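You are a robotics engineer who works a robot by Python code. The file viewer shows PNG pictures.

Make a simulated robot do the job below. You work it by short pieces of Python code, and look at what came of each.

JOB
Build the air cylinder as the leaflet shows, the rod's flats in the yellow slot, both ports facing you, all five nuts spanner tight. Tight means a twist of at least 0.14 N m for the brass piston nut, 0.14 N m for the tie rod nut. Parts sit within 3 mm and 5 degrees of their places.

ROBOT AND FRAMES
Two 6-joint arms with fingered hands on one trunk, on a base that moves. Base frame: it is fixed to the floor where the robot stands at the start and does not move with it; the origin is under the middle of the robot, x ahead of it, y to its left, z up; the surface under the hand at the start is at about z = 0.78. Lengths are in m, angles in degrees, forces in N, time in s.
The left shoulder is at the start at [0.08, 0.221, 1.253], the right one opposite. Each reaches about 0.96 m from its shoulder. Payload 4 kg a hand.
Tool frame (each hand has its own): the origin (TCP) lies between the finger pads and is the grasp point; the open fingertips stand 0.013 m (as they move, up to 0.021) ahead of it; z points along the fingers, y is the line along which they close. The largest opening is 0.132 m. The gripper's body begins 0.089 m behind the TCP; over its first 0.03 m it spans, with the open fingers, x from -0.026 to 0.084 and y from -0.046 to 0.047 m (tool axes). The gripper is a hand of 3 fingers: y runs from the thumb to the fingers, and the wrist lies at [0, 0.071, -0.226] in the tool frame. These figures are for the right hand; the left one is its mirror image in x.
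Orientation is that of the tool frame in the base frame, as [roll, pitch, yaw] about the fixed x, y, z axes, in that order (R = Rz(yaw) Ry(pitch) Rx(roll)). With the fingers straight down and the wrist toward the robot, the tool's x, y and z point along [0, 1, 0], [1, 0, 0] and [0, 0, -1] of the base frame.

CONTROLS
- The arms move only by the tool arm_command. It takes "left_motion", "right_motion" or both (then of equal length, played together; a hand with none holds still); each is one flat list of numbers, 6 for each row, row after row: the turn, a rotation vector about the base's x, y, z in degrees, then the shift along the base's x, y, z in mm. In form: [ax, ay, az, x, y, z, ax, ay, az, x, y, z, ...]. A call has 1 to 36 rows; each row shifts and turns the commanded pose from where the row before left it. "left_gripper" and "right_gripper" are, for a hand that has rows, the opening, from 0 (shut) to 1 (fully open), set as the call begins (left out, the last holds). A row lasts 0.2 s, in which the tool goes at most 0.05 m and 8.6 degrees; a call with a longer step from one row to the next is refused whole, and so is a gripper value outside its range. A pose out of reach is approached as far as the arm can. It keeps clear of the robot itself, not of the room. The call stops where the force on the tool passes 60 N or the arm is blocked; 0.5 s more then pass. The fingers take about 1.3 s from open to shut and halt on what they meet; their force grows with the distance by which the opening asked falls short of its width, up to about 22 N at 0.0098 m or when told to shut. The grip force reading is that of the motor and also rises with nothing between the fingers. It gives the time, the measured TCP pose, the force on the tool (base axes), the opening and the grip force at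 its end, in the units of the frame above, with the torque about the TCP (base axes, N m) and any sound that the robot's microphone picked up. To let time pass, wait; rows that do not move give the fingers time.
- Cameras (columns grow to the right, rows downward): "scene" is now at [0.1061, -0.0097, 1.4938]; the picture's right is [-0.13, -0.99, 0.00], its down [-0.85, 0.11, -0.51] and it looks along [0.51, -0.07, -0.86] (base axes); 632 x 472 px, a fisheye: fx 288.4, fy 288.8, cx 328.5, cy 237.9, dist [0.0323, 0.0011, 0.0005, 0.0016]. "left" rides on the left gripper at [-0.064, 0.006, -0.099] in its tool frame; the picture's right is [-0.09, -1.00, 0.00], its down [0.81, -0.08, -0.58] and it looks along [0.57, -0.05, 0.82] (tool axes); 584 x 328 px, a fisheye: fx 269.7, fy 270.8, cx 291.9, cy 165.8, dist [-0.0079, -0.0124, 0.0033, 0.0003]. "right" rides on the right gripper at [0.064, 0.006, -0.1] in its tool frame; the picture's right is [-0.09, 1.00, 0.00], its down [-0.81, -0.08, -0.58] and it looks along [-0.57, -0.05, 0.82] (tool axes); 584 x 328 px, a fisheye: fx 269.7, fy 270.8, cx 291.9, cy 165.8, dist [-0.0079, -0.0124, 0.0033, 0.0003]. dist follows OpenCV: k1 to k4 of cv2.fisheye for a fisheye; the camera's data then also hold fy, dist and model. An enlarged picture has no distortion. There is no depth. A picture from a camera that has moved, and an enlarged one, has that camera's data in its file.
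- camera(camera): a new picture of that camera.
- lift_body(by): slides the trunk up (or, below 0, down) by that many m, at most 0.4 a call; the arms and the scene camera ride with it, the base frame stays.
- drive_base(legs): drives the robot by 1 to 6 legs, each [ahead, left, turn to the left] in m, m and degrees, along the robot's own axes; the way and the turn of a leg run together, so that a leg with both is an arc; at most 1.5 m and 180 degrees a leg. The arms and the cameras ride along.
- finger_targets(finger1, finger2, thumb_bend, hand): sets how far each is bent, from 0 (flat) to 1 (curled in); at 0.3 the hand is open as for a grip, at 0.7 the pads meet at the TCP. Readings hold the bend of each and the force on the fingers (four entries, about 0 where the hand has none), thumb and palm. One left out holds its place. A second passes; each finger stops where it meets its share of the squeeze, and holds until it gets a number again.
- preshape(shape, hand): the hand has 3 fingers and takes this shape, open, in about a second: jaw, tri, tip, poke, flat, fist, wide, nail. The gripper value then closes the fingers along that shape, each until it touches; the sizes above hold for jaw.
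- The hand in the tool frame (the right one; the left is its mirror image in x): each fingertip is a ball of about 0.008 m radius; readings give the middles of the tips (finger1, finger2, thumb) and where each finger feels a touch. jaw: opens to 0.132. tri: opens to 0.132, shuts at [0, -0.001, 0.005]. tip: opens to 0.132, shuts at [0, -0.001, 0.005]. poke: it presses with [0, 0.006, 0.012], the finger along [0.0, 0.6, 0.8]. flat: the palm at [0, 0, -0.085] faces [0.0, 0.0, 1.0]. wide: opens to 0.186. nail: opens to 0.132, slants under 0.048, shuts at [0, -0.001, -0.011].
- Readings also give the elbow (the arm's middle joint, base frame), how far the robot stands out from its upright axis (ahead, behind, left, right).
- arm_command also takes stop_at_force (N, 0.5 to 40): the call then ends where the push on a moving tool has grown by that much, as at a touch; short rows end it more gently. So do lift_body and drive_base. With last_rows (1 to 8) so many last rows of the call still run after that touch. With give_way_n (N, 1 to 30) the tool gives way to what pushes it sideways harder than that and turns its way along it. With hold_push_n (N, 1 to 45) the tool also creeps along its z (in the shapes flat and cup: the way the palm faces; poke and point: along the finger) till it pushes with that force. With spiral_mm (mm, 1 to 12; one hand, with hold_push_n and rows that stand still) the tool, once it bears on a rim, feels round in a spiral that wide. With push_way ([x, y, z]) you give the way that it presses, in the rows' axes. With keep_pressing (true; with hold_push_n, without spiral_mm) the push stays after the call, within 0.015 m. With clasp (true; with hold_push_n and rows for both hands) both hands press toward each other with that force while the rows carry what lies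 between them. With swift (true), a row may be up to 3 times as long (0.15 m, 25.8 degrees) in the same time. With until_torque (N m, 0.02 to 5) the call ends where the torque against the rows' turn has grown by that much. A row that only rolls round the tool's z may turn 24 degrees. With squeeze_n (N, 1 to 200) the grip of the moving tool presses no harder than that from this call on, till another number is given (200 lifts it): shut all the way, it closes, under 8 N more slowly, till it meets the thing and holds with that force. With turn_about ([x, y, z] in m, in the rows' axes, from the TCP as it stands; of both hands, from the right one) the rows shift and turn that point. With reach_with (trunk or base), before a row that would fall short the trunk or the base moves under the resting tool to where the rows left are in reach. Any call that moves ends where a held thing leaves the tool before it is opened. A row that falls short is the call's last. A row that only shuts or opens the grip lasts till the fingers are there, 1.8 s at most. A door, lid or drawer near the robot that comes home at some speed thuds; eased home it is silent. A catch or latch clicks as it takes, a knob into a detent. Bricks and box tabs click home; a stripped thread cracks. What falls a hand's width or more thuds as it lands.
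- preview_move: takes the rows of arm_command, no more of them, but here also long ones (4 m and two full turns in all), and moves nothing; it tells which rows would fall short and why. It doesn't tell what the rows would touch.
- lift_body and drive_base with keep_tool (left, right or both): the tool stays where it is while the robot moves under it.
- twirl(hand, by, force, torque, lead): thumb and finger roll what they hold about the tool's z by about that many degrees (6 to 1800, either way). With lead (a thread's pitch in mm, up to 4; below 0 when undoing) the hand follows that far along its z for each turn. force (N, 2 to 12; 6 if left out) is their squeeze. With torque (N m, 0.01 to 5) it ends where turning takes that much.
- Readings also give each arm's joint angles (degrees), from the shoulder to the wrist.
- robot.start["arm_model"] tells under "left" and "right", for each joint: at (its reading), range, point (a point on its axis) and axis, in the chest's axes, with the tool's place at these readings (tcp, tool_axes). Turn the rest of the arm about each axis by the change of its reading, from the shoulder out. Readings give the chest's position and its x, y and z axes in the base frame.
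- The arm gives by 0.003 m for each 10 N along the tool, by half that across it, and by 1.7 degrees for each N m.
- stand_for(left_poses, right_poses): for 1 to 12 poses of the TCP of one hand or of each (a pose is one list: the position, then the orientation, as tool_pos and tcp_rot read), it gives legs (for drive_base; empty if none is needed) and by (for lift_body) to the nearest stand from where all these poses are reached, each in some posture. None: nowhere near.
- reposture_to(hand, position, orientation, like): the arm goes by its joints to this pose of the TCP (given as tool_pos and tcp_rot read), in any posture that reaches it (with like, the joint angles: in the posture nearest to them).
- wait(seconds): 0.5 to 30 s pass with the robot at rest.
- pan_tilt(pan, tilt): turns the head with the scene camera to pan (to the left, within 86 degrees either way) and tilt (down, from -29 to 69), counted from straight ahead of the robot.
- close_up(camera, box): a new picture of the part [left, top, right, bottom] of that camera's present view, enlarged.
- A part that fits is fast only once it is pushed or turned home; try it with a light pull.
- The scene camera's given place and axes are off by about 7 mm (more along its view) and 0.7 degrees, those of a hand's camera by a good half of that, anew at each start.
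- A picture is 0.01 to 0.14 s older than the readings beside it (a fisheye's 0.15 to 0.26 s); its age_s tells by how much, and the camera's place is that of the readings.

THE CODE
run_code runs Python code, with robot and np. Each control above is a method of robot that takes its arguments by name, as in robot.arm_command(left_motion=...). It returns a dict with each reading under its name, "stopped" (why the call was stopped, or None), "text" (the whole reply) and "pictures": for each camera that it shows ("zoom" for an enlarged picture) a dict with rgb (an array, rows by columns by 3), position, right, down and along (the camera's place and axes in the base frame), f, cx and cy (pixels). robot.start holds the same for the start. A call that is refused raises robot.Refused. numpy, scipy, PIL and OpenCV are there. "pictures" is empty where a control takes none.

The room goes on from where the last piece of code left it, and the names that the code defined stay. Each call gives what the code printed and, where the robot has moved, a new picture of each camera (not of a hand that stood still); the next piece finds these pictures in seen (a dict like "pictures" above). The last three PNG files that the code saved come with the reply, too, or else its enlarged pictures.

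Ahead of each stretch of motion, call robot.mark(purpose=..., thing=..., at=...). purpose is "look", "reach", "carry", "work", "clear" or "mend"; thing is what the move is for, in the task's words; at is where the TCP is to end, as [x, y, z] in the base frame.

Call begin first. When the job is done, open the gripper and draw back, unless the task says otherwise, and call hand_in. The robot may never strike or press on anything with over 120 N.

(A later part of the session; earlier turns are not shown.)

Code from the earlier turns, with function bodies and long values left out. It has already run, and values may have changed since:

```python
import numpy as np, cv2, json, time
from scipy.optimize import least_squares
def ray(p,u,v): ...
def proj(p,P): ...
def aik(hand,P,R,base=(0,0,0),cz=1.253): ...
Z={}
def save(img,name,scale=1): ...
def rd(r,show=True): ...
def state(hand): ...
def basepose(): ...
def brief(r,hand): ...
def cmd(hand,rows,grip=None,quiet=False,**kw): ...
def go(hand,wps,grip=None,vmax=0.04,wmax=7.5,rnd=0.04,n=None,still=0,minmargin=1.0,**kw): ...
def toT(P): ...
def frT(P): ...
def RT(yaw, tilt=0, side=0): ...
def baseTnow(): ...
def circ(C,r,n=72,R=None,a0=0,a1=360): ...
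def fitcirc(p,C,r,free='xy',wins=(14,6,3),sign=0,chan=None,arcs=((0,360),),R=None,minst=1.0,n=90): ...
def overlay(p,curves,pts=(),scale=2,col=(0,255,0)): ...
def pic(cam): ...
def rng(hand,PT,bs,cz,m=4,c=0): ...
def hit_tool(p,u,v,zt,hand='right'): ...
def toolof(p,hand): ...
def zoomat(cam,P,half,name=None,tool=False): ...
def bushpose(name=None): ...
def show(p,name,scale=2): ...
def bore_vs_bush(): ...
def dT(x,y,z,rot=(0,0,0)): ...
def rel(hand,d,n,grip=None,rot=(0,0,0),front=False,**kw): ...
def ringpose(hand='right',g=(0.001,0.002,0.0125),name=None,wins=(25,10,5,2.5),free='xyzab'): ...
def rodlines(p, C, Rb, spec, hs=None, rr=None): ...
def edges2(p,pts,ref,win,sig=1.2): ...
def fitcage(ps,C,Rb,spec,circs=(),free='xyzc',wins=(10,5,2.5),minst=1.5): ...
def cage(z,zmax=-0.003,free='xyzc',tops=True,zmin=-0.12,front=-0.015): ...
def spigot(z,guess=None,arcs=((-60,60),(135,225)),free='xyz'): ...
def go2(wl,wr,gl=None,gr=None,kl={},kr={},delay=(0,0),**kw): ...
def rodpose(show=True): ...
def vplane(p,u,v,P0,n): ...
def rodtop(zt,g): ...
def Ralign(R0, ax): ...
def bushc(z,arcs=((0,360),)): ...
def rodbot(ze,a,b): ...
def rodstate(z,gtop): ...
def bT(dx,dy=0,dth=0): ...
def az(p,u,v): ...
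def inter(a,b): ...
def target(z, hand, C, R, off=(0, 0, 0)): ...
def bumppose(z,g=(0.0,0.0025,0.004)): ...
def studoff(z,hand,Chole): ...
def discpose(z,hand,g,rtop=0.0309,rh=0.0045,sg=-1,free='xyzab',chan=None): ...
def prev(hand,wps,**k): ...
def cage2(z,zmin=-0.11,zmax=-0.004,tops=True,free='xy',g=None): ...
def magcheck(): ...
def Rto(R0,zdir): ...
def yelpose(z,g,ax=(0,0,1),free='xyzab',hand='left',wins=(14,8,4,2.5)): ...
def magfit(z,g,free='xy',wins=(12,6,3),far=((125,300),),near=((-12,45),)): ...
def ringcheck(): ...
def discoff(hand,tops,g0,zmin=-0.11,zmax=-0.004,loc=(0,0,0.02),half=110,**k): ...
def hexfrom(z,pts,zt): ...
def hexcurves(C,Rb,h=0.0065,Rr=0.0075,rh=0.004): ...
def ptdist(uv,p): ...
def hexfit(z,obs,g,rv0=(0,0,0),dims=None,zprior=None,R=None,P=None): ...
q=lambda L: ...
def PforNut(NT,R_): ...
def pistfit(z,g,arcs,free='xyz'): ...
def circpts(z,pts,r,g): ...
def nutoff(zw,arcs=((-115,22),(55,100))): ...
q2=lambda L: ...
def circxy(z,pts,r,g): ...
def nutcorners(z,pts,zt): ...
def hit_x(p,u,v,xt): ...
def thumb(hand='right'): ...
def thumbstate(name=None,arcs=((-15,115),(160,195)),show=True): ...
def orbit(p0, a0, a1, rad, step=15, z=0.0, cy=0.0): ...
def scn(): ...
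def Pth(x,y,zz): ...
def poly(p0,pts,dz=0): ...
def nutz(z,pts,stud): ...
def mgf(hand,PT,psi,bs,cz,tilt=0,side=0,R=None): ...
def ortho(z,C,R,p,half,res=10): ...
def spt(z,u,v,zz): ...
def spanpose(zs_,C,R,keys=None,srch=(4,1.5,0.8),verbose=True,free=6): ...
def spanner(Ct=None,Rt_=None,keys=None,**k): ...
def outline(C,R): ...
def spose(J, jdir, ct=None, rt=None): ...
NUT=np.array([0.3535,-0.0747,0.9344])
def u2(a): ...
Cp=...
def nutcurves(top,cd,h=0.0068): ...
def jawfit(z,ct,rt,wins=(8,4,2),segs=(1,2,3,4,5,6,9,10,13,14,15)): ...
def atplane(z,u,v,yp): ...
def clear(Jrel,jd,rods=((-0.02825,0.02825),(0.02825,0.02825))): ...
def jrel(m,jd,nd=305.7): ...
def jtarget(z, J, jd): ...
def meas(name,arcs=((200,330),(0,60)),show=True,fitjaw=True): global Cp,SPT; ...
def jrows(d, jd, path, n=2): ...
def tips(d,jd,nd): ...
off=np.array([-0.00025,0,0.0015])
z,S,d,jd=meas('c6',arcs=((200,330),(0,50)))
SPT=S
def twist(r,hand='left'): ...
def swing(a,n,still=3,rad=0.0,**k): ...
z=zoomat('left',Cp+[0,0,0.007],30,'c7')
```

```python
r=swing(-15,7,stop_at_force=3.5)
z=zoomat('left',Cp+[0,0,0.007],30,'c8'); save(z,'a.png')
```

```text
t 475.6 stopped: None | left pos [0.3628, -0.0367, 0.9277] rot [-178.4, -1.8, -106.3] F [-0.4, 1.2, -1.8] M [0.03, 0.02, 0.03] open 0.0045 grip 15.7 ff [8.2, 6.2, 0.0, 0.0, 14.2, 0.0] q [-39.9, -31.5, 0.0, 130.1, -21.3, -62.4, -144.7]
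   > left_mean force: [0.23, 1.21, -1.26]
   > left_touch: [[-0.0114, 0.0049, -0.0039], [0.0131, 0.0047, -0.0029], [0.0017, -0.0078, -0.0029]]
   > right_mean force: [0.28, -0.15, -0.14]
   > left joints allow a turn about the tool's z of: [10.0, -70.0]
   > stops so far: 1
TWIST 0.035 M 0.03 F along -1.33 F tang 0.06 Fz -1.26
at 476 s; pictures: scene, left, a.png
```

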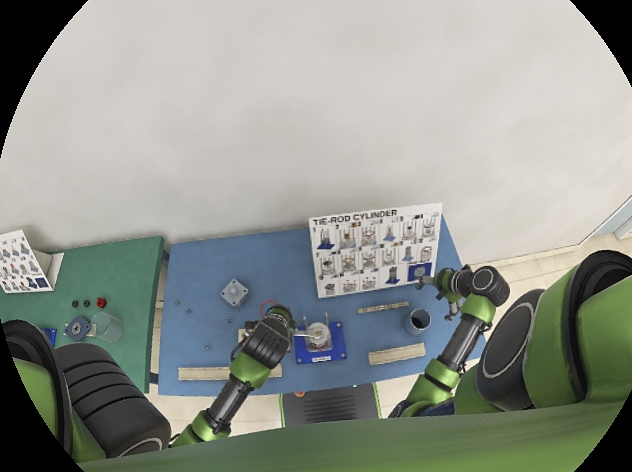

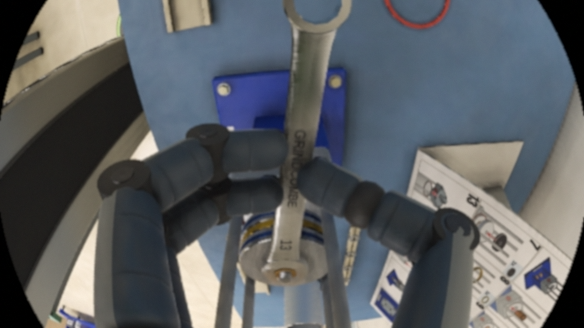

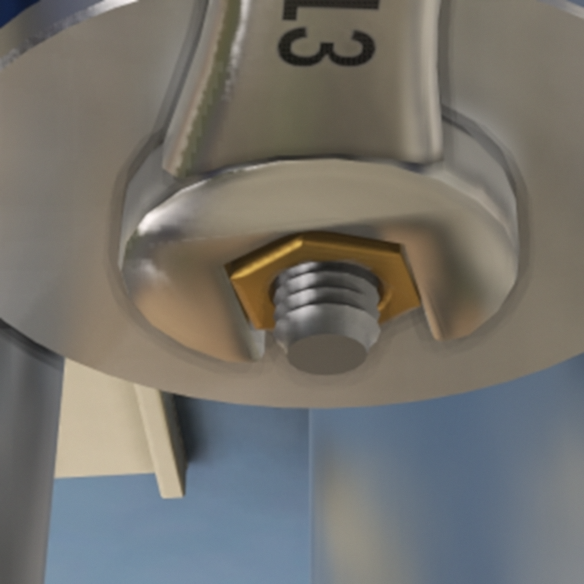

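```python
r=swing(-12,8,stop_at_force=1.8,until_torque=0.15)
z=zoomat('left',Cp+[0,0,0.007],45,'c9'); save(z,'a.png')
```

```text
t 477.3 stopped: stopped in row 6 (left hand): the force on the tool changed by as much as was asked; the commanded pose now lies on the row's line, as far along as the tool got | left pos [0.3703, -0.0396, 0.9292] rot [-178.7, -1.6, -112.0] F [0.0, 0.5, -0.7] M [-0.01, 0.02, 0.07] open 0.0045 grip 16.0 ff [7.8, 6.5, 0.0, 0.0, 14.6, 0.1] q [-36.4, -30.6, 0.0, 129.6, -15.0, -60.3, -154.7]
   > left_touch: [[-0.0116, 0.005, -0.003], [0.0141, 0.0051, -0.0024], [0.0021, -0.0079, -0.0033]]
   > left joints allow a turn about the tool's z of: [10.0, -80.0]
   > stops so far: 1
   > stopped in row 6 (left hand): the force on the tool changed by as much as was asked; the commanded pose now lies on the row's line, as far along as the tool got
TWIST 0.084 M 0.07 F along -0.53 F tang 0.17 Fz -0.7
at 477 s; pictures: scene, left, a.png
```

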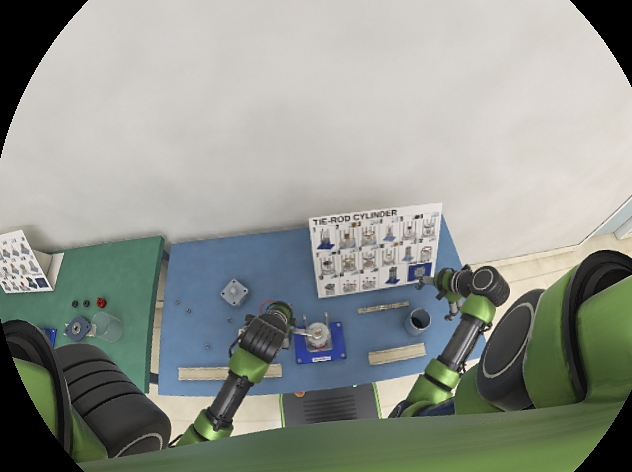

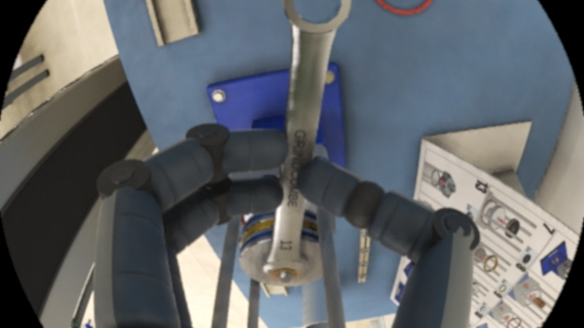

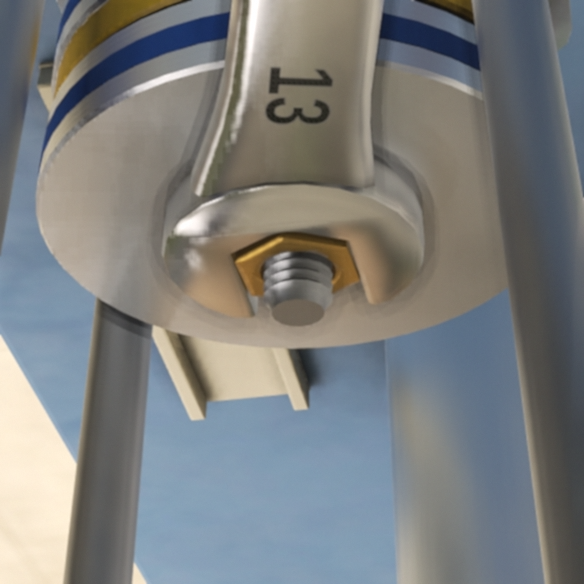

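```python
def fing(r): f=r['left_finger forces']; return round(f[0]*0.0965+f[1]*0.0725-f[4]*0.0845+0.02,3)
r=swing(-4,4,still=0); print('fingers',fing(r))
r2=rd(robot.wait(seconds=0.5),False); twist(r2); print(fing(r2),r2['left_mean force'])
z=zoomat('left',Cp+[0,0,0.007],30,'c10'); save(z,'a.png')
```

```text
t 478.6 stopped: None | left pos [0.3758, -0.0427, 0.9284] rot [-178.8, -1.6, -115.6] F [-0.3, 2.0, -0.8] M [0.03, 0.01, 0.04] open 0.0045 grip 16.0 ff [8.0, 6.6, 0.0, 0.1, 14.2, 0.1] q [-34.3, -29.7, 0.0, 129.2, -10.8, -59.6, -161.3]
   > left_touch: [[-0.012, 0.0048, -0.0026], [0.0143, 0.0046, -0.003], [0.0017, -0.0082, -0.0031]]
   > left joints allow a turn about the tool's z of: [0.0, -80.0]
   > stops so far: 1
TWIST 0.129 M 0.04 F along -1.78 F tang 1.06 Fz -0.8
fingers 0.071
TWIST -0.02 M 0.01 F along -0.96 F tang -0.35 Fz -0.32
0.028 [0.69, 0.72, -0.32]
at 479 s; pictures: scene, left, a.png
```

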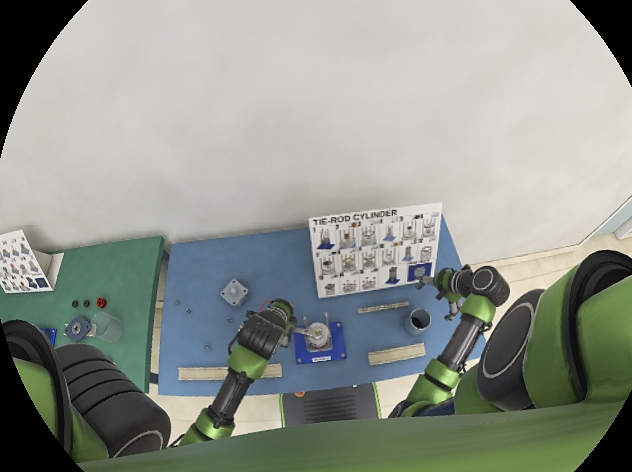

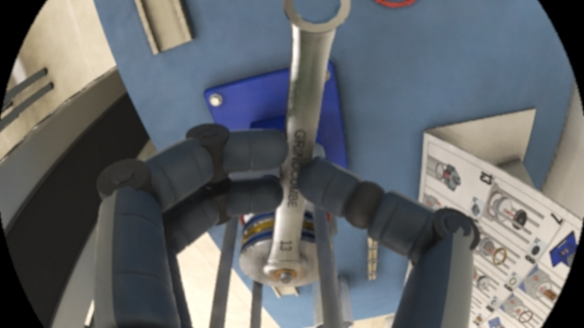

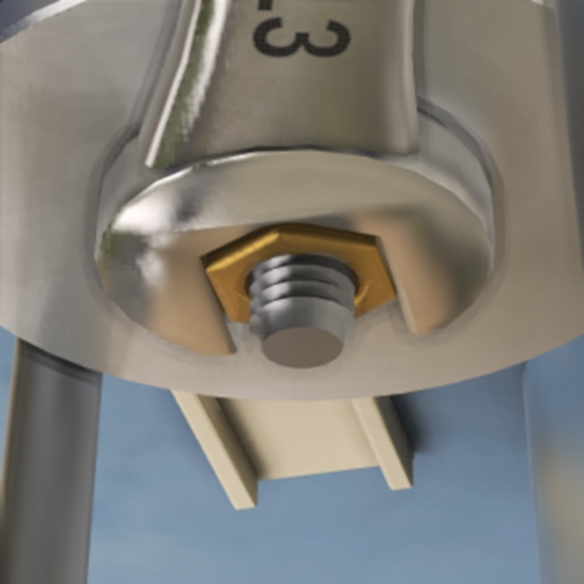

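```python
b0,cz0=basepose()
def bsh(dx,dy=0,dh=0):
    v=frT([dx,dy,0]); return (b0[0]+v[0],b0[1]+v[1],b0[2]+dh)
def spm(jd,bs,cz,N=(0.353,-0.075,0.9365),s=0):
    P,R=spose(np.array(N)-s*u2(jd),jd); o=[x for x in aik('left',P,R,bs,cz) if x[0][5]<0]
    return int(round(o[0][1])) if o else -99
jds=[30,18,5,-14,306,280,260,255,210,190,166]
print('            ',jds)
for dx,dy,dh in [(0,0,0),(0,0.1,0),(0,-0.1,0),(0,-0.2,0),(-0.1,0,0),(-0.2,0,0),(-0.1,0.1,0),(-0.2,0.1,0),(-0.2,-0.2,0),(-0.3,0,0),(0,0.2,0)]:
    for cz in (1.477,1.585):
        print((dx,dy,dh),cz,[spm(j,bsh(dx,dy,dh),cz) for j in jds])
```

```text
[30, 18, 5, -14, 306, 280, 260, 255, 210, 190, 166]
(0, 0, 0) 1.477 [-30, -27, -22, -10, 17, 17, -3, -5, 30, 25, 13]
(0, 0, 0) 1.585 [-13, -10, -6, 4, 36, 36, -2, -3, 49, 39, 27]
(0, 0.1, 0) 1.477 [-29, -28, -24, -15, 16, 25, 17, 10, 29, 33, 22]
(0, 0.1, 0) 1.585 [-11, -10, -8, 0, 30, 43, 24, 14, 39, 48, 36]
(0, -0.1, 0) 1.477 [-26, -21, -14, 2, 12, -5, 16, 17, 24, 14, 3]
(0, -0.1, 0) 1.585 [-9, -5, 1, 15, 27, -5, 29, 35, 38, 28, 17]
(0, -0.2, 0) 1.477 [-15, -6, 5, 11, -6, 15, 19, 20, 11, 2, -8]
(0, -0.2, 0) 1.585 [0, 8, 18, 24, -4, 33, 37, 38, 25, 16, 6]
(-0.1, 0, 0) 1.477 [-25, -20, -13, 1, 25, 15, -2, 4, 32, 23, 11]
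(-0.1, 0, 0) 1.585 [-9, -5, 1, 14, 43, 21, 0, 8, 47, 37, 25]
(-0.2, 0, 0) 1.477 [-18, -13, -5, 9, 36, 7, 3, 9, 34, 25, 15]
(-0.2, 0, 0) 1.585 [-2, 2, 9, 22, 51, 11, 7, 15, 49, 40, 31]
(-0.1, 0.1, 0) 1.477 [-25, -22, -16, -5, 26, 31, 4, -3, 38, 32, 21]
(-0.1, 0.1, 0) 1.585 [-6, -5, -1, 9, 40, 39, 6, -3, 48, 46, 36]
(-0.2, 0.1, 0) 1.477 [-17, -14, -8, 4, 33, 21, -5, -4, 42, 34, 25]
(-0.2, 0.1, 0) 1.585 [3, 4, 8, 18, 48, 29, -5, -2, 49, 30, -99]
(-0.2, -0.2, 0) 1.477 [-7, 2, 13, 29, 6, 12, 32, 37, 19, 9, -2]
(-0.2, -0.2, 0) 1.585 [7, 16, 26, 43, 9, 18, 42, 47, 33, 24, 15]
(-0.3, 0, 0) 1.477 [-10, -4, 3, 16, 36, 3, 7, 14, 41, 35, -99]
(-0.3, 0, 0) 1.585 [9, 12, 18, 30, 46, 5, 13, 21, -99, -99, -99]
(0, 0.2, 0) 1.477 [-23, -23, -21, -14, 12, 33, 28, 21, 20, 40, 31]
(0, 0.2, 0) 1.585 [-2, -4, -4, 1, 26, 40, 36, 28, 28, 51, 45]
at 479 s; pictures: none, as the robot has not moved
```

```python
for k in range(2):
    r=swing(-2.4,2,still=0); print('fingers',fing(r))
z=zoomat('left',Cp+[0,0,0.007],45,'c11'); save(z,'a.png')
```

```text
t 480.0 stopped: None | left pos [0.3788, -0.0434, 0.9271] rot [-178.5, -1.6, -118.0] F [0.5, 1.1, 0.8] M [0.0, 0.03, 0.05] open 0.0045 grip 15.6 ff [8.1, 6.4, 0.0, 0.1, 14.6, 0.0] q [-33.2, -29.5, 0.0, 128.9, -8.3, -58.7, -165.2]
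   > left_touch: [[-0.0119, 0.0052, -0.003], [0.0142, 0.0047, -0.0026], [0.0032, -0.0086, -0.0035]]
   > left joints allow a turn about the tool's z of: [0.0, -90.0]
   > stops so far: 1
TWIST 0.052 M 0.05 F along -1.14 F tang 0.02 Fz 0.8
fingers 0.032
t 481.0 stopped: None | left pos [0.382, -0.0449, 0.9275] rot [-178.7, -1.4, -120.6] F [0.1, 1.5, -1.9] M [0.01, -0.01, 0.06] open 0.0044 grip 16.3 ff [7.6, 6.7, 0.0, 0.0, 13.7, 0.0] q [-32.1, -28.8, 0.0, 128.7, -5.6, -58.9, -169.4]
   > left_touch: [[-0.0122, 0.005, -0.0031], [0.0138, 0.0054, -0.0035], [0.0024, -0.008, -0.0033]]
   > left joints allow a turn about the tool's z of: [0.0, -90.0]
   > stops so far: 1
TWIST 0.112 M 0.06 F along -1.51 F tang 0.62 Fz -1.9
fingers 0.081
at 481 s; pictures: scene, left, a.png
```

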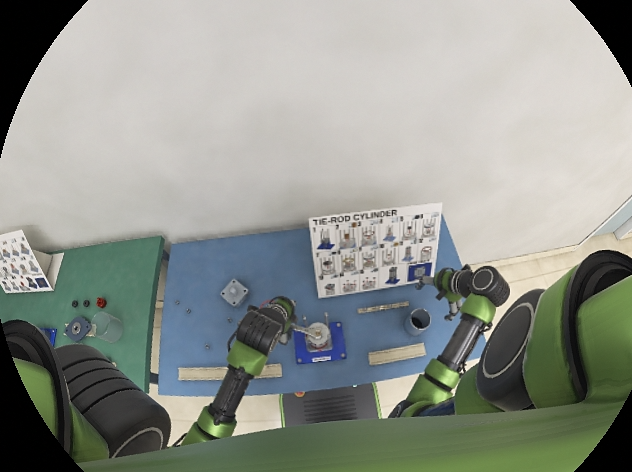

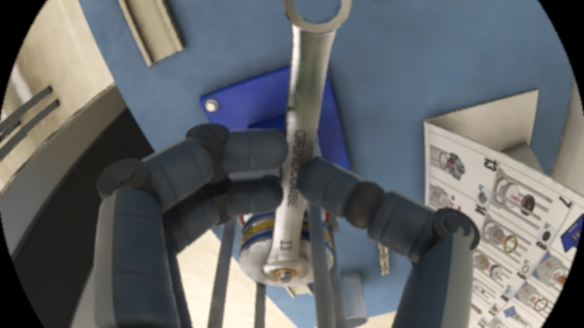

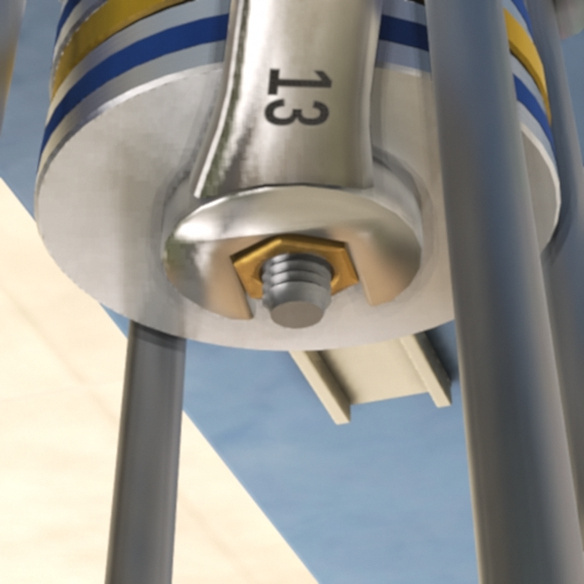

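```python
def spq(jd,bs,cz,N=(0.353,-0.075,0.9365),s=0):
    P,R=spose(np.array(N)-s*u2(jd),jd); o=[x for x in aik('left',P,R,bs,cz) if x[0][5]<0]
    return o[0] if o else None
for dx in (-0.2,-0.25,-0.3,-0.34):
    for dy in (0,0.06,0.12,0.18):
        bs=bsh(dx,dy); lim=306
        while lim>250:
            o=spq(lim-1,bs,1.58)
            if o is None or o[1]<3 or o[0][6]>0: break
            lim-=1
        print((dx,dy),[spm(j,bs,1.58,s=s) for j,s in ((25,0),(25,0.02),(10,0.05),(-14,0),(306,0))],'left gap to',lim)
```

```text
(-0.2, 0) [-1, -3, 1, 21, 50] left gap to 276
(-0.2, 0.06) [0, -2, 0, 18, 50] left gap to 269
(-0.2, 0.12) [4, 2, 1, 17, 46] left gap to 263
(-0.2, 0.18) [-99, -99, 6, 17, 44] left gap to 258
(-0.25, 0) [3, 1, 5, 25, 47] left gap to 278
(-0.25, 0.06) [5, 3, 4, 22, 53] left gap to 271
(-0.25, 0.12) [13, 10, 6, 21, 50] left gap to 266
(-0.25, 0.18) [-99, -99, 13, 23, 49] left gap to 260
(-0.3, 0) [9, 7, 9, 29, 45] left gap to 279
(-0.3, 0.06) [14, 11, 9, 27, 53] left gap to 273
(-0.3, 0.12) [-99, -99, 12, 27, 55] left gap to 268
(-0.3, 0.18) [-99, -99, -99, 25, 50] left gap to 262
(-0.34, 0) [16, 13, 13, 33, 45] left gap to 280
(-0.34, 0.06) [-99, -99, 14, 31, 53] left gap to 274
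(-0.34, 0.12) [-99, -99, 20, 33, 52] left gap to 269
(-0.34, 0.18) [-99, -99, -99, -99, 37] left gap to 264
at 481 s; pictures: none, as the robot has not moved
```

```python
P,R=state('left'); jd=np.degrees(np.arctan2(*toT(R@SPT[1][:,0])[1::-1]))%360; print(jd)
robot.mark(purpose="clear",thing="spanner off the brass piston nut",at=(P+frT([0,0.06,0])).tolist())
d0=np.zeros(3)
rows=jrows(d0,jd,[(-0.002*u2(jd+2),jd+2),(-0.016*u2(jd+2)+[0,0,0.001],jd+2)],n=2)
r=cmd('left',rows,stop_at_force=5)
z=zoomat('left',Cp+[0,0,0.007],30,'c12'); save(z,'a.png',1.5)
```

```text
262.92111015043974
t 482.5 stopped: None | left pos [0.383, -0.0268, 0.9292] rot [-178.7, -1.6, -118.9] F [0.7, -0.3, -2.0] M [0.0, -0.04, -0.01] open 0.0041 grip 15.8 ff [6.4, 6.7, 0.1, 0.1, 13.1, 0.0] q [-28.5, -30.4, 0.0, 129.6, -4.1, -58.1, -171.5]
   > left_touch: [[-0.0121, 0.0047, -0.003], [0.0129, 0.0052, -0.0031], [0.0022, -0.0076, -0.0039]]
   > left joints allow a turn about the tool's z of: [0.0, -90.0]
   > stops so far: 1
at 482 s; pictures: scene, left, a.png
```

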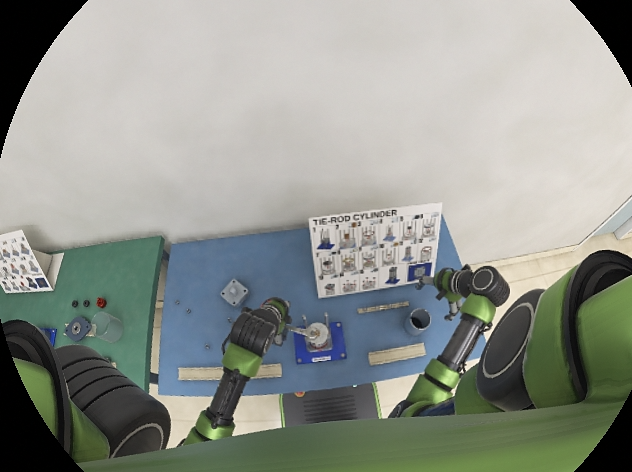

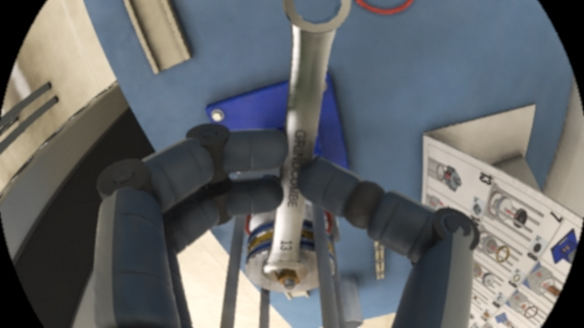

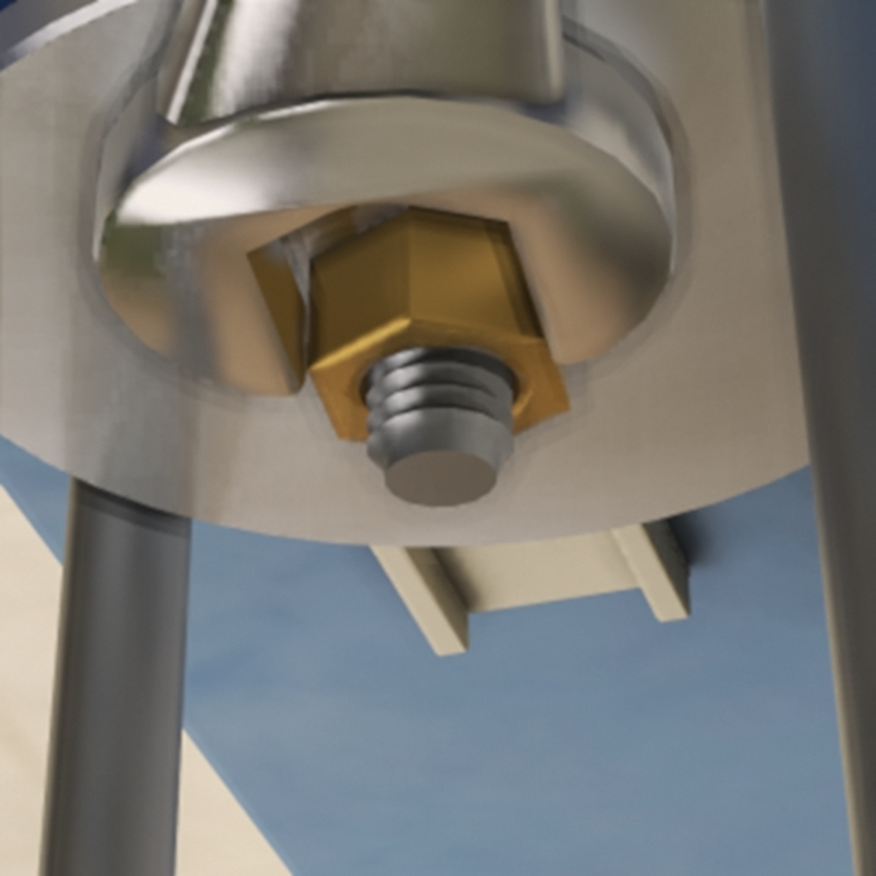

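```python
d0=-0.016*u2(265)
rows=jrows(d0,265,[(np.array([0.001,0.03,0.002]),274),(np.array([0.001,0.07,0.008]),290)],n=3)
r=cmd('left',rows,stop_at_force=5)
if not r['stopped']:
    robot.mark(purpose="carry",thing="spanner to the front gap of the cage",at=frT([0.21,-0.09,0.94]).tolist())
    r=rd(robot.lift_body(by=0.102)); print(basepose())
    r=rd(robot.drive_base(legs=[[-0.25,0.11,0]])); brief(r,'left'); print(basepose(),baseTnow())
```

```text
t 485.8 stopped: None | left pos [0.3547, 0.0334, 0.9365] rot [-178.8, -1.7, -93.7] F [1.0, 0.2, 0.3] M [-0.01, 0.02, 0.0] open 0.0041 grip 16.2 ff [6.3, 6.8, 0.0, 0.1, 13.1, 0.0] q [-27.4, -39.3, 0.0, 135.1, -21.5, -60.1, -143.7]
   > left_touch: [[-0.0112, 0.0051, -0.0027], [0.0138, 0.0048, -0.0033], [0.0022, -0.0079, -0.0032]]
   > left joints allow a turn about the tool's z of: [10.0, -70.0]
   > stops so far: 1
t 487.6 stopped: None
((np.float64(0.05662965718778688), -0.0845, np.float64(-7.359527997336024)), 1.5801)
t 489.7 stopped: None
t 489.7 stopped: None | left pos [0.123, 0.1735, 1.0377] rot [-178.8, -1.6, -93.4] F [-0.2, -0.1, -0.8] M [0.03, -0.01, -0.02] open 0.0041 grip 15.6 ff [6.3, 6.6, 0.0, 0.0, 13.1, 0.0] q [-27.8, -39.5, 0.0, 135.3, -22.1, -60.3, -142.9]
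   > left_touch: [[-0.0125, 0.0047, -0.0033], [0.0136, 0.0053, -0.0025], [0.002, -0.0072, -0.0026]]
   > stops so far: 1
((np.float64(-0.17357029114600814), 0.0528, np.float64(-7.365944612743048)), 1.5795) (np.float64(-0.17897715619308466), np.float64(0.029692819494723015), np.float64(0.13405538725695187))
at 490 s; pictures: scene, right, left
```

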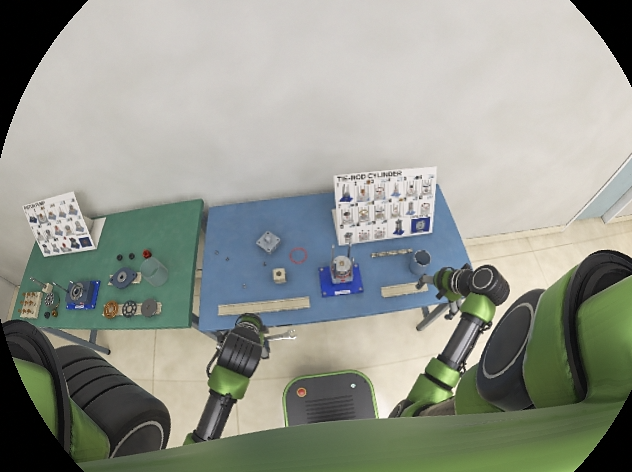

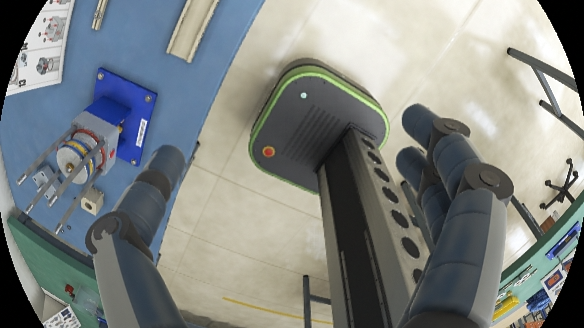

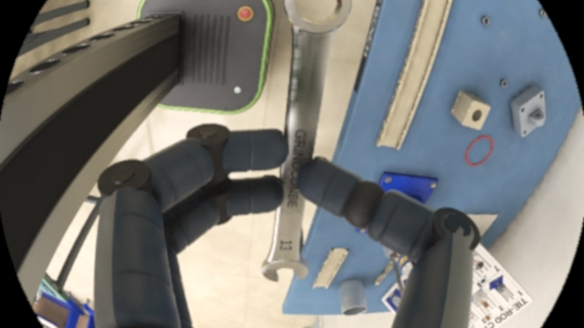

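```python
z=zoomat('right',frT([0.353,-0.073,0.81]),14,'slot2'); save(z,'a.png')
ct,rt,a=spanner(); P,R=a['tool']; S=jawfit(a,*SPT); save(overlay(a,outline(P+R@S[0],R@S[1]),scale=1),'b.png')
SPT=S
wl=[(frT([0.17,0.06,1.0]),RT(-48)),spose(NUT+[-0.068,0,0.008],17)]
print(prev('left',wl,vmax=0.03,wmax=6)); print(toT(wl[-1][0]))
```

```text
{'jl': 0.85, 'tl': 0.81, '13': 0.94, 'G': 0.66, 'BE': 0.95} res 18.5
jaw in tool [84.1 -5.2 -4.1] jaw dir/up in tool [ 0.956 -0.288  0.05 ] [ 0.034 -0.059 -0.998] | bench [0.1103 0.1027 1.0471] dir -69.3 up [ 0.037 -0.004  0.999]
jaw d pitch,yaw [-0.02  0.05] inl 28 / 41 tool [84.5 -3.8 -4.3]
((np.float64(-0.2), np.float64(10.0), array([ -54.,   21.,    0.,   61.,  -26., -115.,  -38.])), 16, 'every row is in reach')
[ 0.2013 -0.0799  0.9352]
at 490 s; pictures: scene, a.png, b.png
```

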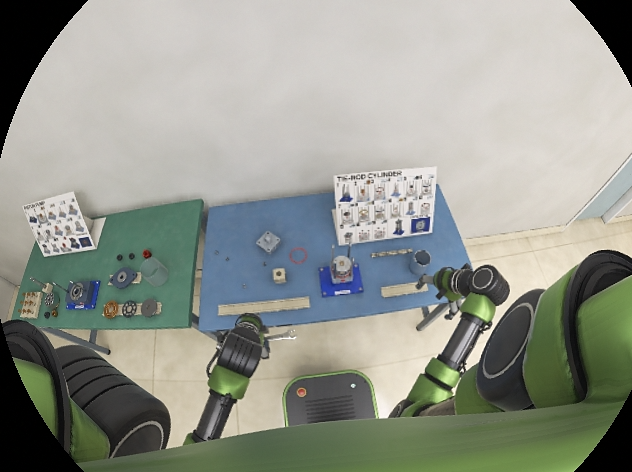

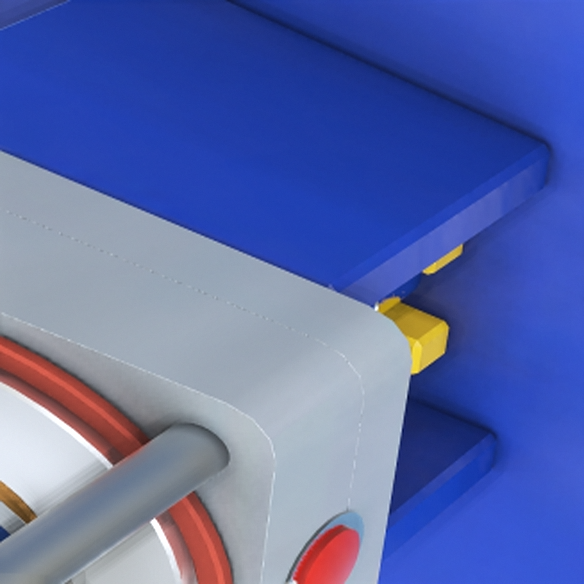

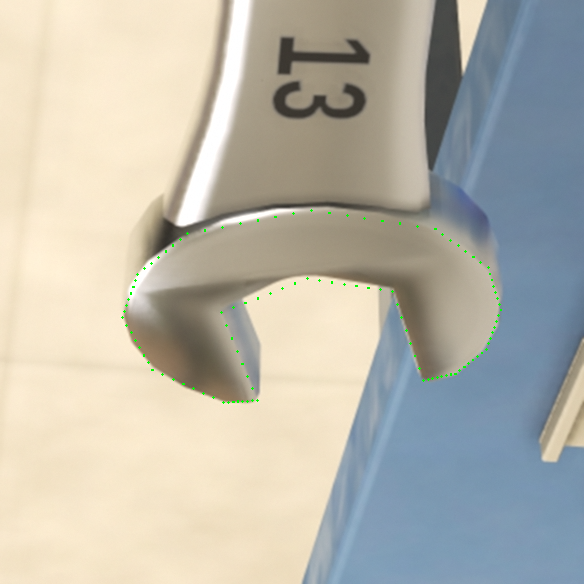

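```python
wl=[(frT([0.17,0.08,0.99]),RT(-52)),spose(NUT+[-0.066,0.002,0.007],6)]
print(prev('left',wl,vmax=0.03,wmax=6))
r=go('left',wl,vmax=0.03,wmax=6)
z=zoomat('left',frT([0.345,-0.075,0.935]),55,'d1'); save(z,'a.png',1.5)
save(zoomat('left',frT([0.353,-0.075,0.81]),30),'b.png')
```

```text
((np.float64(3.8), np.float64(9.9), array([ -54.,   17.,    0.,   68.,  -32., -111.,  -50.])), 14, 'every row is in reach')
t 493.1 stopped: None | left pos [0.1896, -0.0873, 0.9349] rot [-177.9, -1.7, -17.5] F [0.5, 1.1, 0.1] M [-0.01, 0.04, 0.01] open 0.0041 grip 16.2 ff [6.2, 6.5, 0.1, 0.0, 12.9, 0.0] q [-54.5, 16.7, 0.0, 67.5, -32.3, -112.0, -49.8]
   > left_touch: [[-0.012, 0.0054, -0.0038], [0.0136, 0.0053, -0.0031], [0.0013, -0.0078, -0.0027]]
   > left joints allow a turn about the tool's z of: [120.0, -10.0]
   > stops so far: 1
at 493 s; pictures: scene, right, left, a.png, b.png
```

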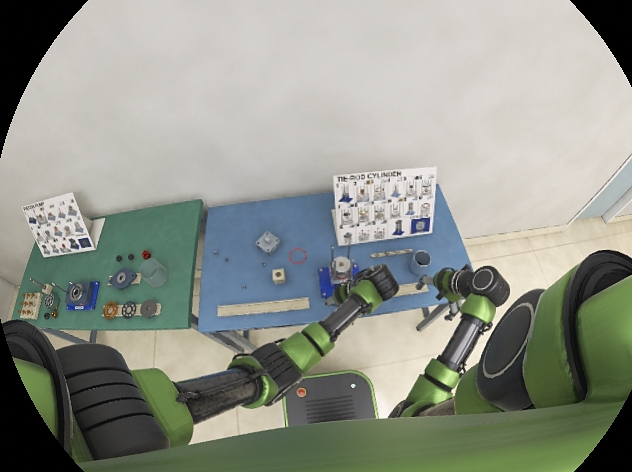

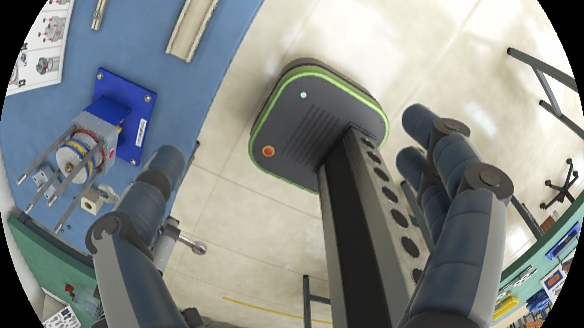

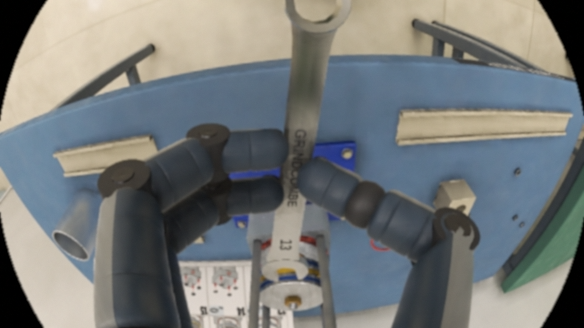

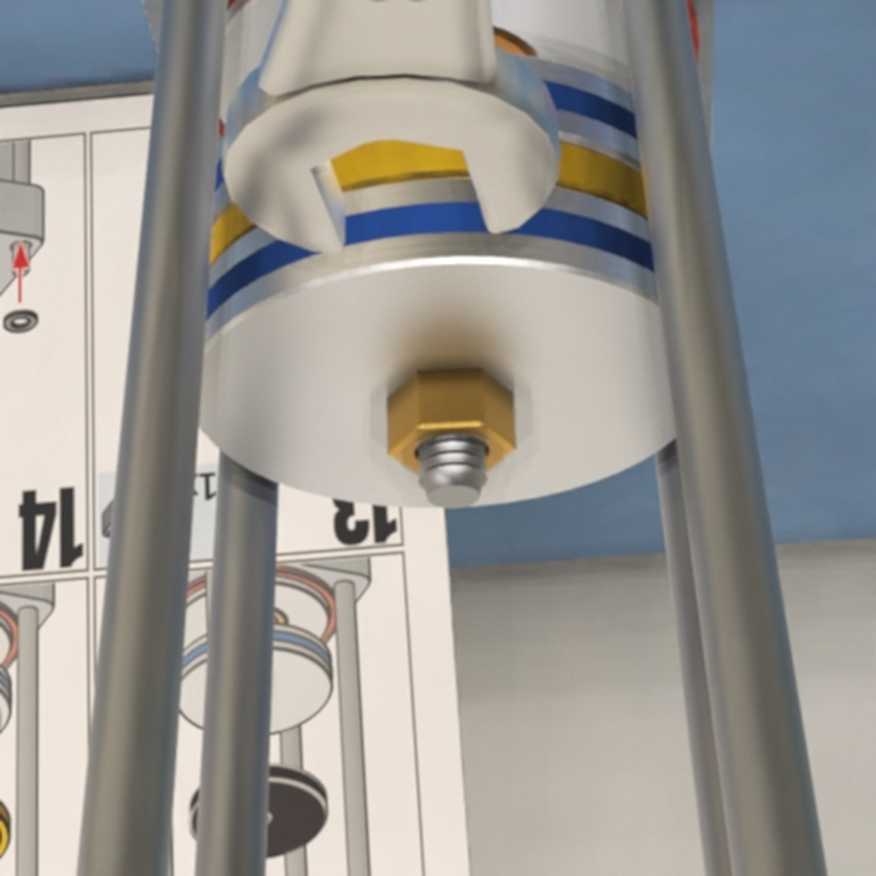

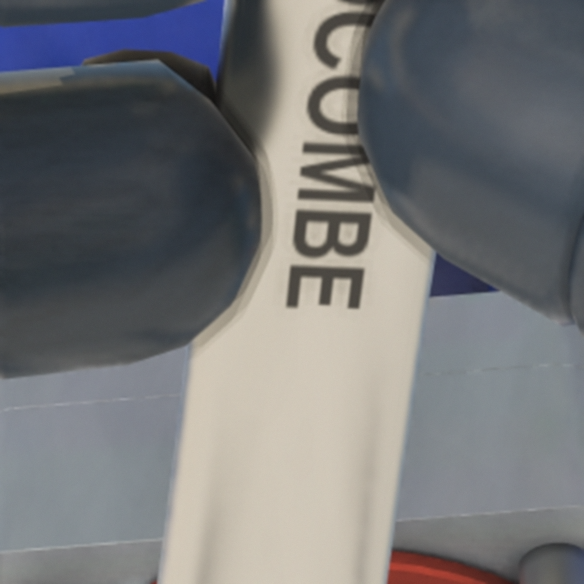

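```python
z=Z['d1']; P,R=z['tool']
def nutfit(z,pts,top,cd,h=0.0068,fixz=False):
    # pts: list of (u,v,k,isbottom) with corner index k
    def f(x):
        t=top+np.array([x[0],x[1],0 if fixz else x[2]])/1000
        return np.concatenate([proj(z,t+frT(0.0075*u2(cd+x[3]+60*k))-[0,0,h*b])-(u,v) for u,v,k,b in pts]+[[x[2]*0.05]])
    s=least_squares(f,np.zeros(4)); t=top+np.array([s.x[0],s.x[1],0 if fixz else s.x[2]])/1000
    print('nut',toT(t),'cd',round(cd+s.x[3],1),'rms',np.sqrt(np.mean(s.fun**2)).round(2)); return t,cd+s.x[3]
Cp=frT([0.353,-0.074,0.928]); best=None
for dy in (-0.004,0,0.004):
  for dz in (-0.003,0,0.003):
    c,_,i=fitcirc(z,Cp+frT([0,dy,dz]),0.0311,'xyz',wins=(14,8,4,2.5),arcs=((-60,35),(125,215)),n=200)
    if best is None or i['inl']>best[0]['inl']: best=(i,c)
Cp=best[1]; print(toT(Cp),best[0])
pts=[(u/1.5,v/1.5,k,b) for u,v,k,b in [(420,429,3,0),(484,429,2,0),(388,453,4,0),(516,453,1,0),(420,369,3,1),(483,369,2,1),(388,396,4,1),(514,396,1,1)]]
t,CD=nutfit(z,pts,Cp+[0,0,0.0068],25,h=0.0062,fixz=True)
S=jawfit(z,*SPT); print(toT(P+R@S[0]))
def atx(z,u,v,xp):
    o=toT(z['position']); d=toT(ray(z,u,v)); return o+d*(xp-o[0])/d[0]
for nm,(ua,ub) in (('right',(118,200)),('left',(668,748))):
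    a=atx(z,ua/1.5,400/1.5,toT(Cp)[0]-0.02825); b=atx(z,ub/1.5,400/1.5,toT(Cp)[0]-0.02825); print(nm,((a+b)/2-toT(Cp)).round(4),np.linalg.norm(a-b).round(4))
save(overlay(z,outline(P+R@S[0],R@S[1])+[circ(Cp,0.0311,120)]+nutcurves(t,CD),scale=2),'a.png')
```

```text
[ 0.3564 -0.0742  0.9276] {'rms': 0.23, 'n': 92, 'inl': 92}
nut [ 0.3564 -0.0743  0.9344] cd 23.6 rms 1.13
jaw d pitch,yaw [-0.18  0.11] inl 29 / 41 tool [84.5 -3.6 -4. ]
[ 0.2837 -0.0741  0.9434]
right [-0.0282 -0.0291  0.0118] 0.0088
left [-0.0282  0.0282  0.0159] 0.0082
at 493 s; pictures: a.png
```

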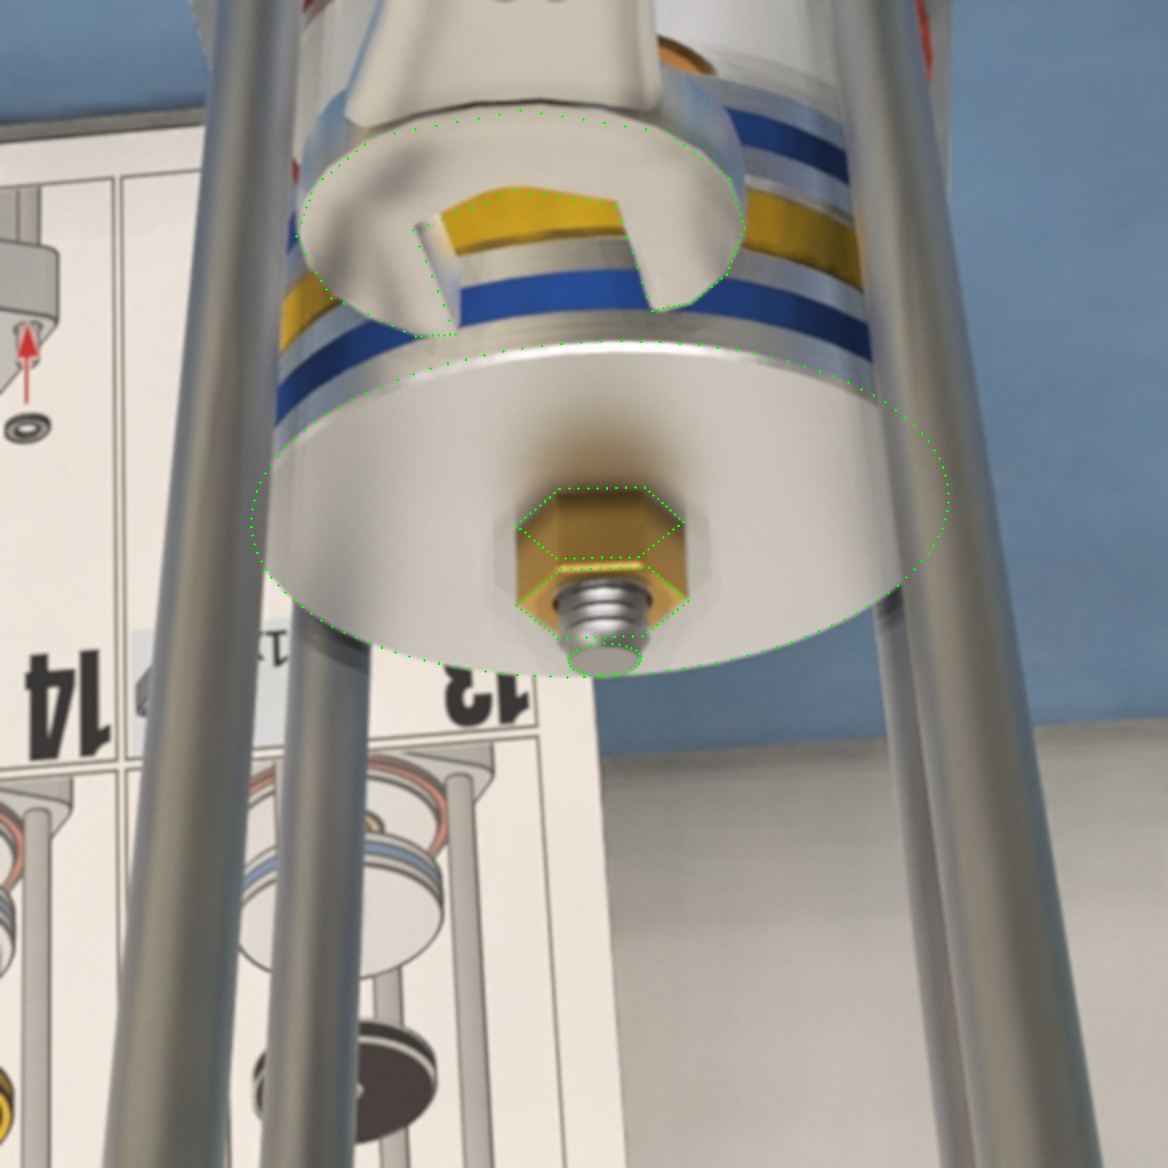

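```python
SPT=S; ND=24.3
NT=toT(t); rodsF=((-0.0282,-0.0286),(-0.0282,0.028))
print(clear(jrel(9,21,ND)[:2],21,rodsF))
wl=[jtarget(z,NT+np.array([-0.042,-0.002,0.0045]),12),jtarget(z,NT+jrel(9.5,21,ND)+[0,0,0.002],21)]
print(prev('left',wl,vmax=0.008,wmax=2,rnd=0.008))
robot.mark(purpose="work",thing="spanner on the brass piston nut",at=wl[-1][0].tolist())
r=go('left',wl,vmax=0.006,wmax=2,rnd=0.008,stop_at_force=3)
z,S,d,jd=meas('d2',arcs=((-50,60),(95,140))); print(tips(d,jd,ND))
```

```text
[3.8, 18.2]
((np.float64(3.4), np.float64(3.8), array([ -50.,   33.,    0.,   41.,  -25., -107.,  -34.])), 10, 'every row is in reach')
t 496.3 stopped: None | left pos [0.24, -0.1235, 0.9279] rot [-178.5, -2.6, -2.8] F [-0.4, -0.7, -0.3] M [0.02, 0.02, -0.01] open 0.0041 grip 15.8 ff [6.2, 6.4, 0.0, 0.1, 12.9, 0.0] q [-50.3, 31.3, 0.0, 43.4, -25.4, -107.7, -34.6]
   > left_touch: [[-0.0119, 0.0059, -0.0025], [0.0149, 0.0056, -0.0032], [0.0023, -0.0083, -0.0031]]
   > left joints allow a turn about the tool's z of: [130.0, -210.0]
   > stops so far: 1
piston [ 0.3577 -0.0738  0.9295] {'rms': 0.25, 'n': 79, 'inl': 74}
jaw d pitch,yaw [-0.02  0.06] inl 33 / 43 tool [84.5 -3.5 -4. ]
jaw-nut [-18.3  -7.    0.6] jd 20.6 up [-0.009  0.     1.   ]
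[(np.float64(-9.1), np.float64(7.2)), (np.float64(-10.0), np.float64(-6.3))]
at 496 s; pictures: scene, left, a.png
```

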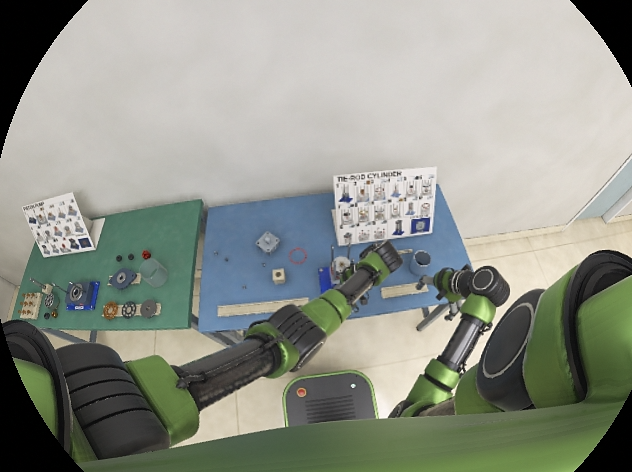

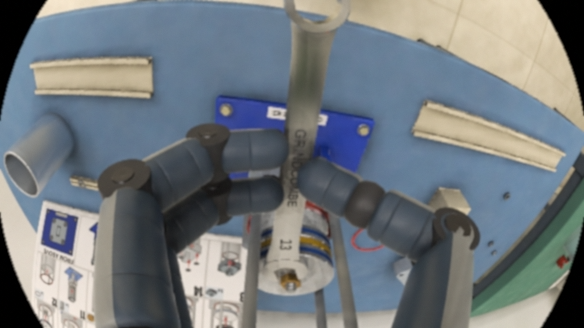

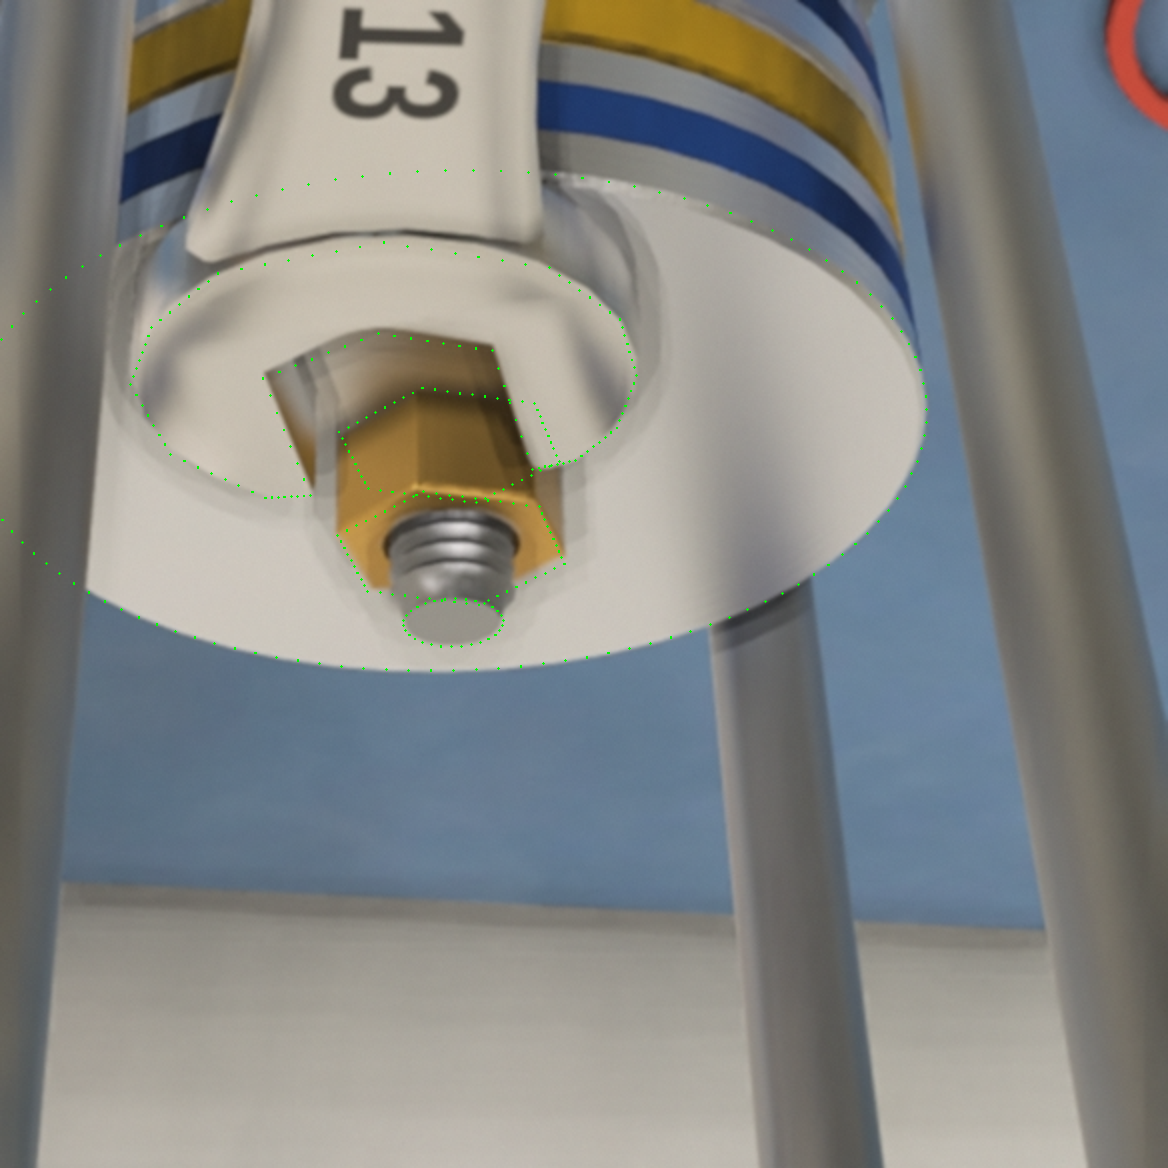

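```python
SPT=S; off=np.array([0,-0.0001,0.0012])
r=cmd('left',jrows(d,jd,[(jrel(6,22,ND)+off,22),(jrel(1,22.5,ND)+off,22.5),(jrel(-4,23,ND)+off,23),(jrel(-8.8,23,ND)+off,23)]),stop_at_force=3)
z,S,d,jd=meas('d3',arcs=((-50,60),(95,140))); print(tips(d,jd,ND))
```

```text
t 498.8 stopped: stopped in row 8 (left hand): the force on the tool changed by as much as was asked; the commanded pose now lies on the row's line, as far along as the tool got | left pos [0.258, -0.1236, 0.9274] rot [-178.6, -2.5, -0.1] F [-2.0, 0.5, -0.9] M [-0.03, -0.03, -0.01] open 0.004 grip 15.7 ff [6.3, 6.8, 0.0, 0.0, 13.2, 0.0] q [-48.4, 34.7, 0.0, 37.6, -24.6, -105.9, -32.9]
   > left_touch: [[-0.0139, 0.0048, -0.0027], [0.015, 0.0047, -0.0031], [0.0024, -0.0082, -0.0037]]
   > left joints allow a turn about the tool's z of: [130.0, -210.0]
   > stops so far: 1
   > stopped in row 8 (left hand): the force on the tool changed by as much as was asked; the commanded pose now lies on the row's line, as far along as the tool got
piston [ 0.3575 -0.0731  0.9278] {'rms': 0.28, 'n': 86, 'inl': 80}
jaw d pitch,yaw [-0.03 -0.18] inl 33 / 45 tool [84.5 -3.8 -3.9]
jaw-nut [-2.2 -0.9  1.4] jd 23.4 up [-0.006  0.002  1.   ]
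[(np.float64(7.8), np.float64(6.7)), (np.float64(7.6), np.float64(-6.9))]
at 499 s; pictures: scene, left, a.png
```

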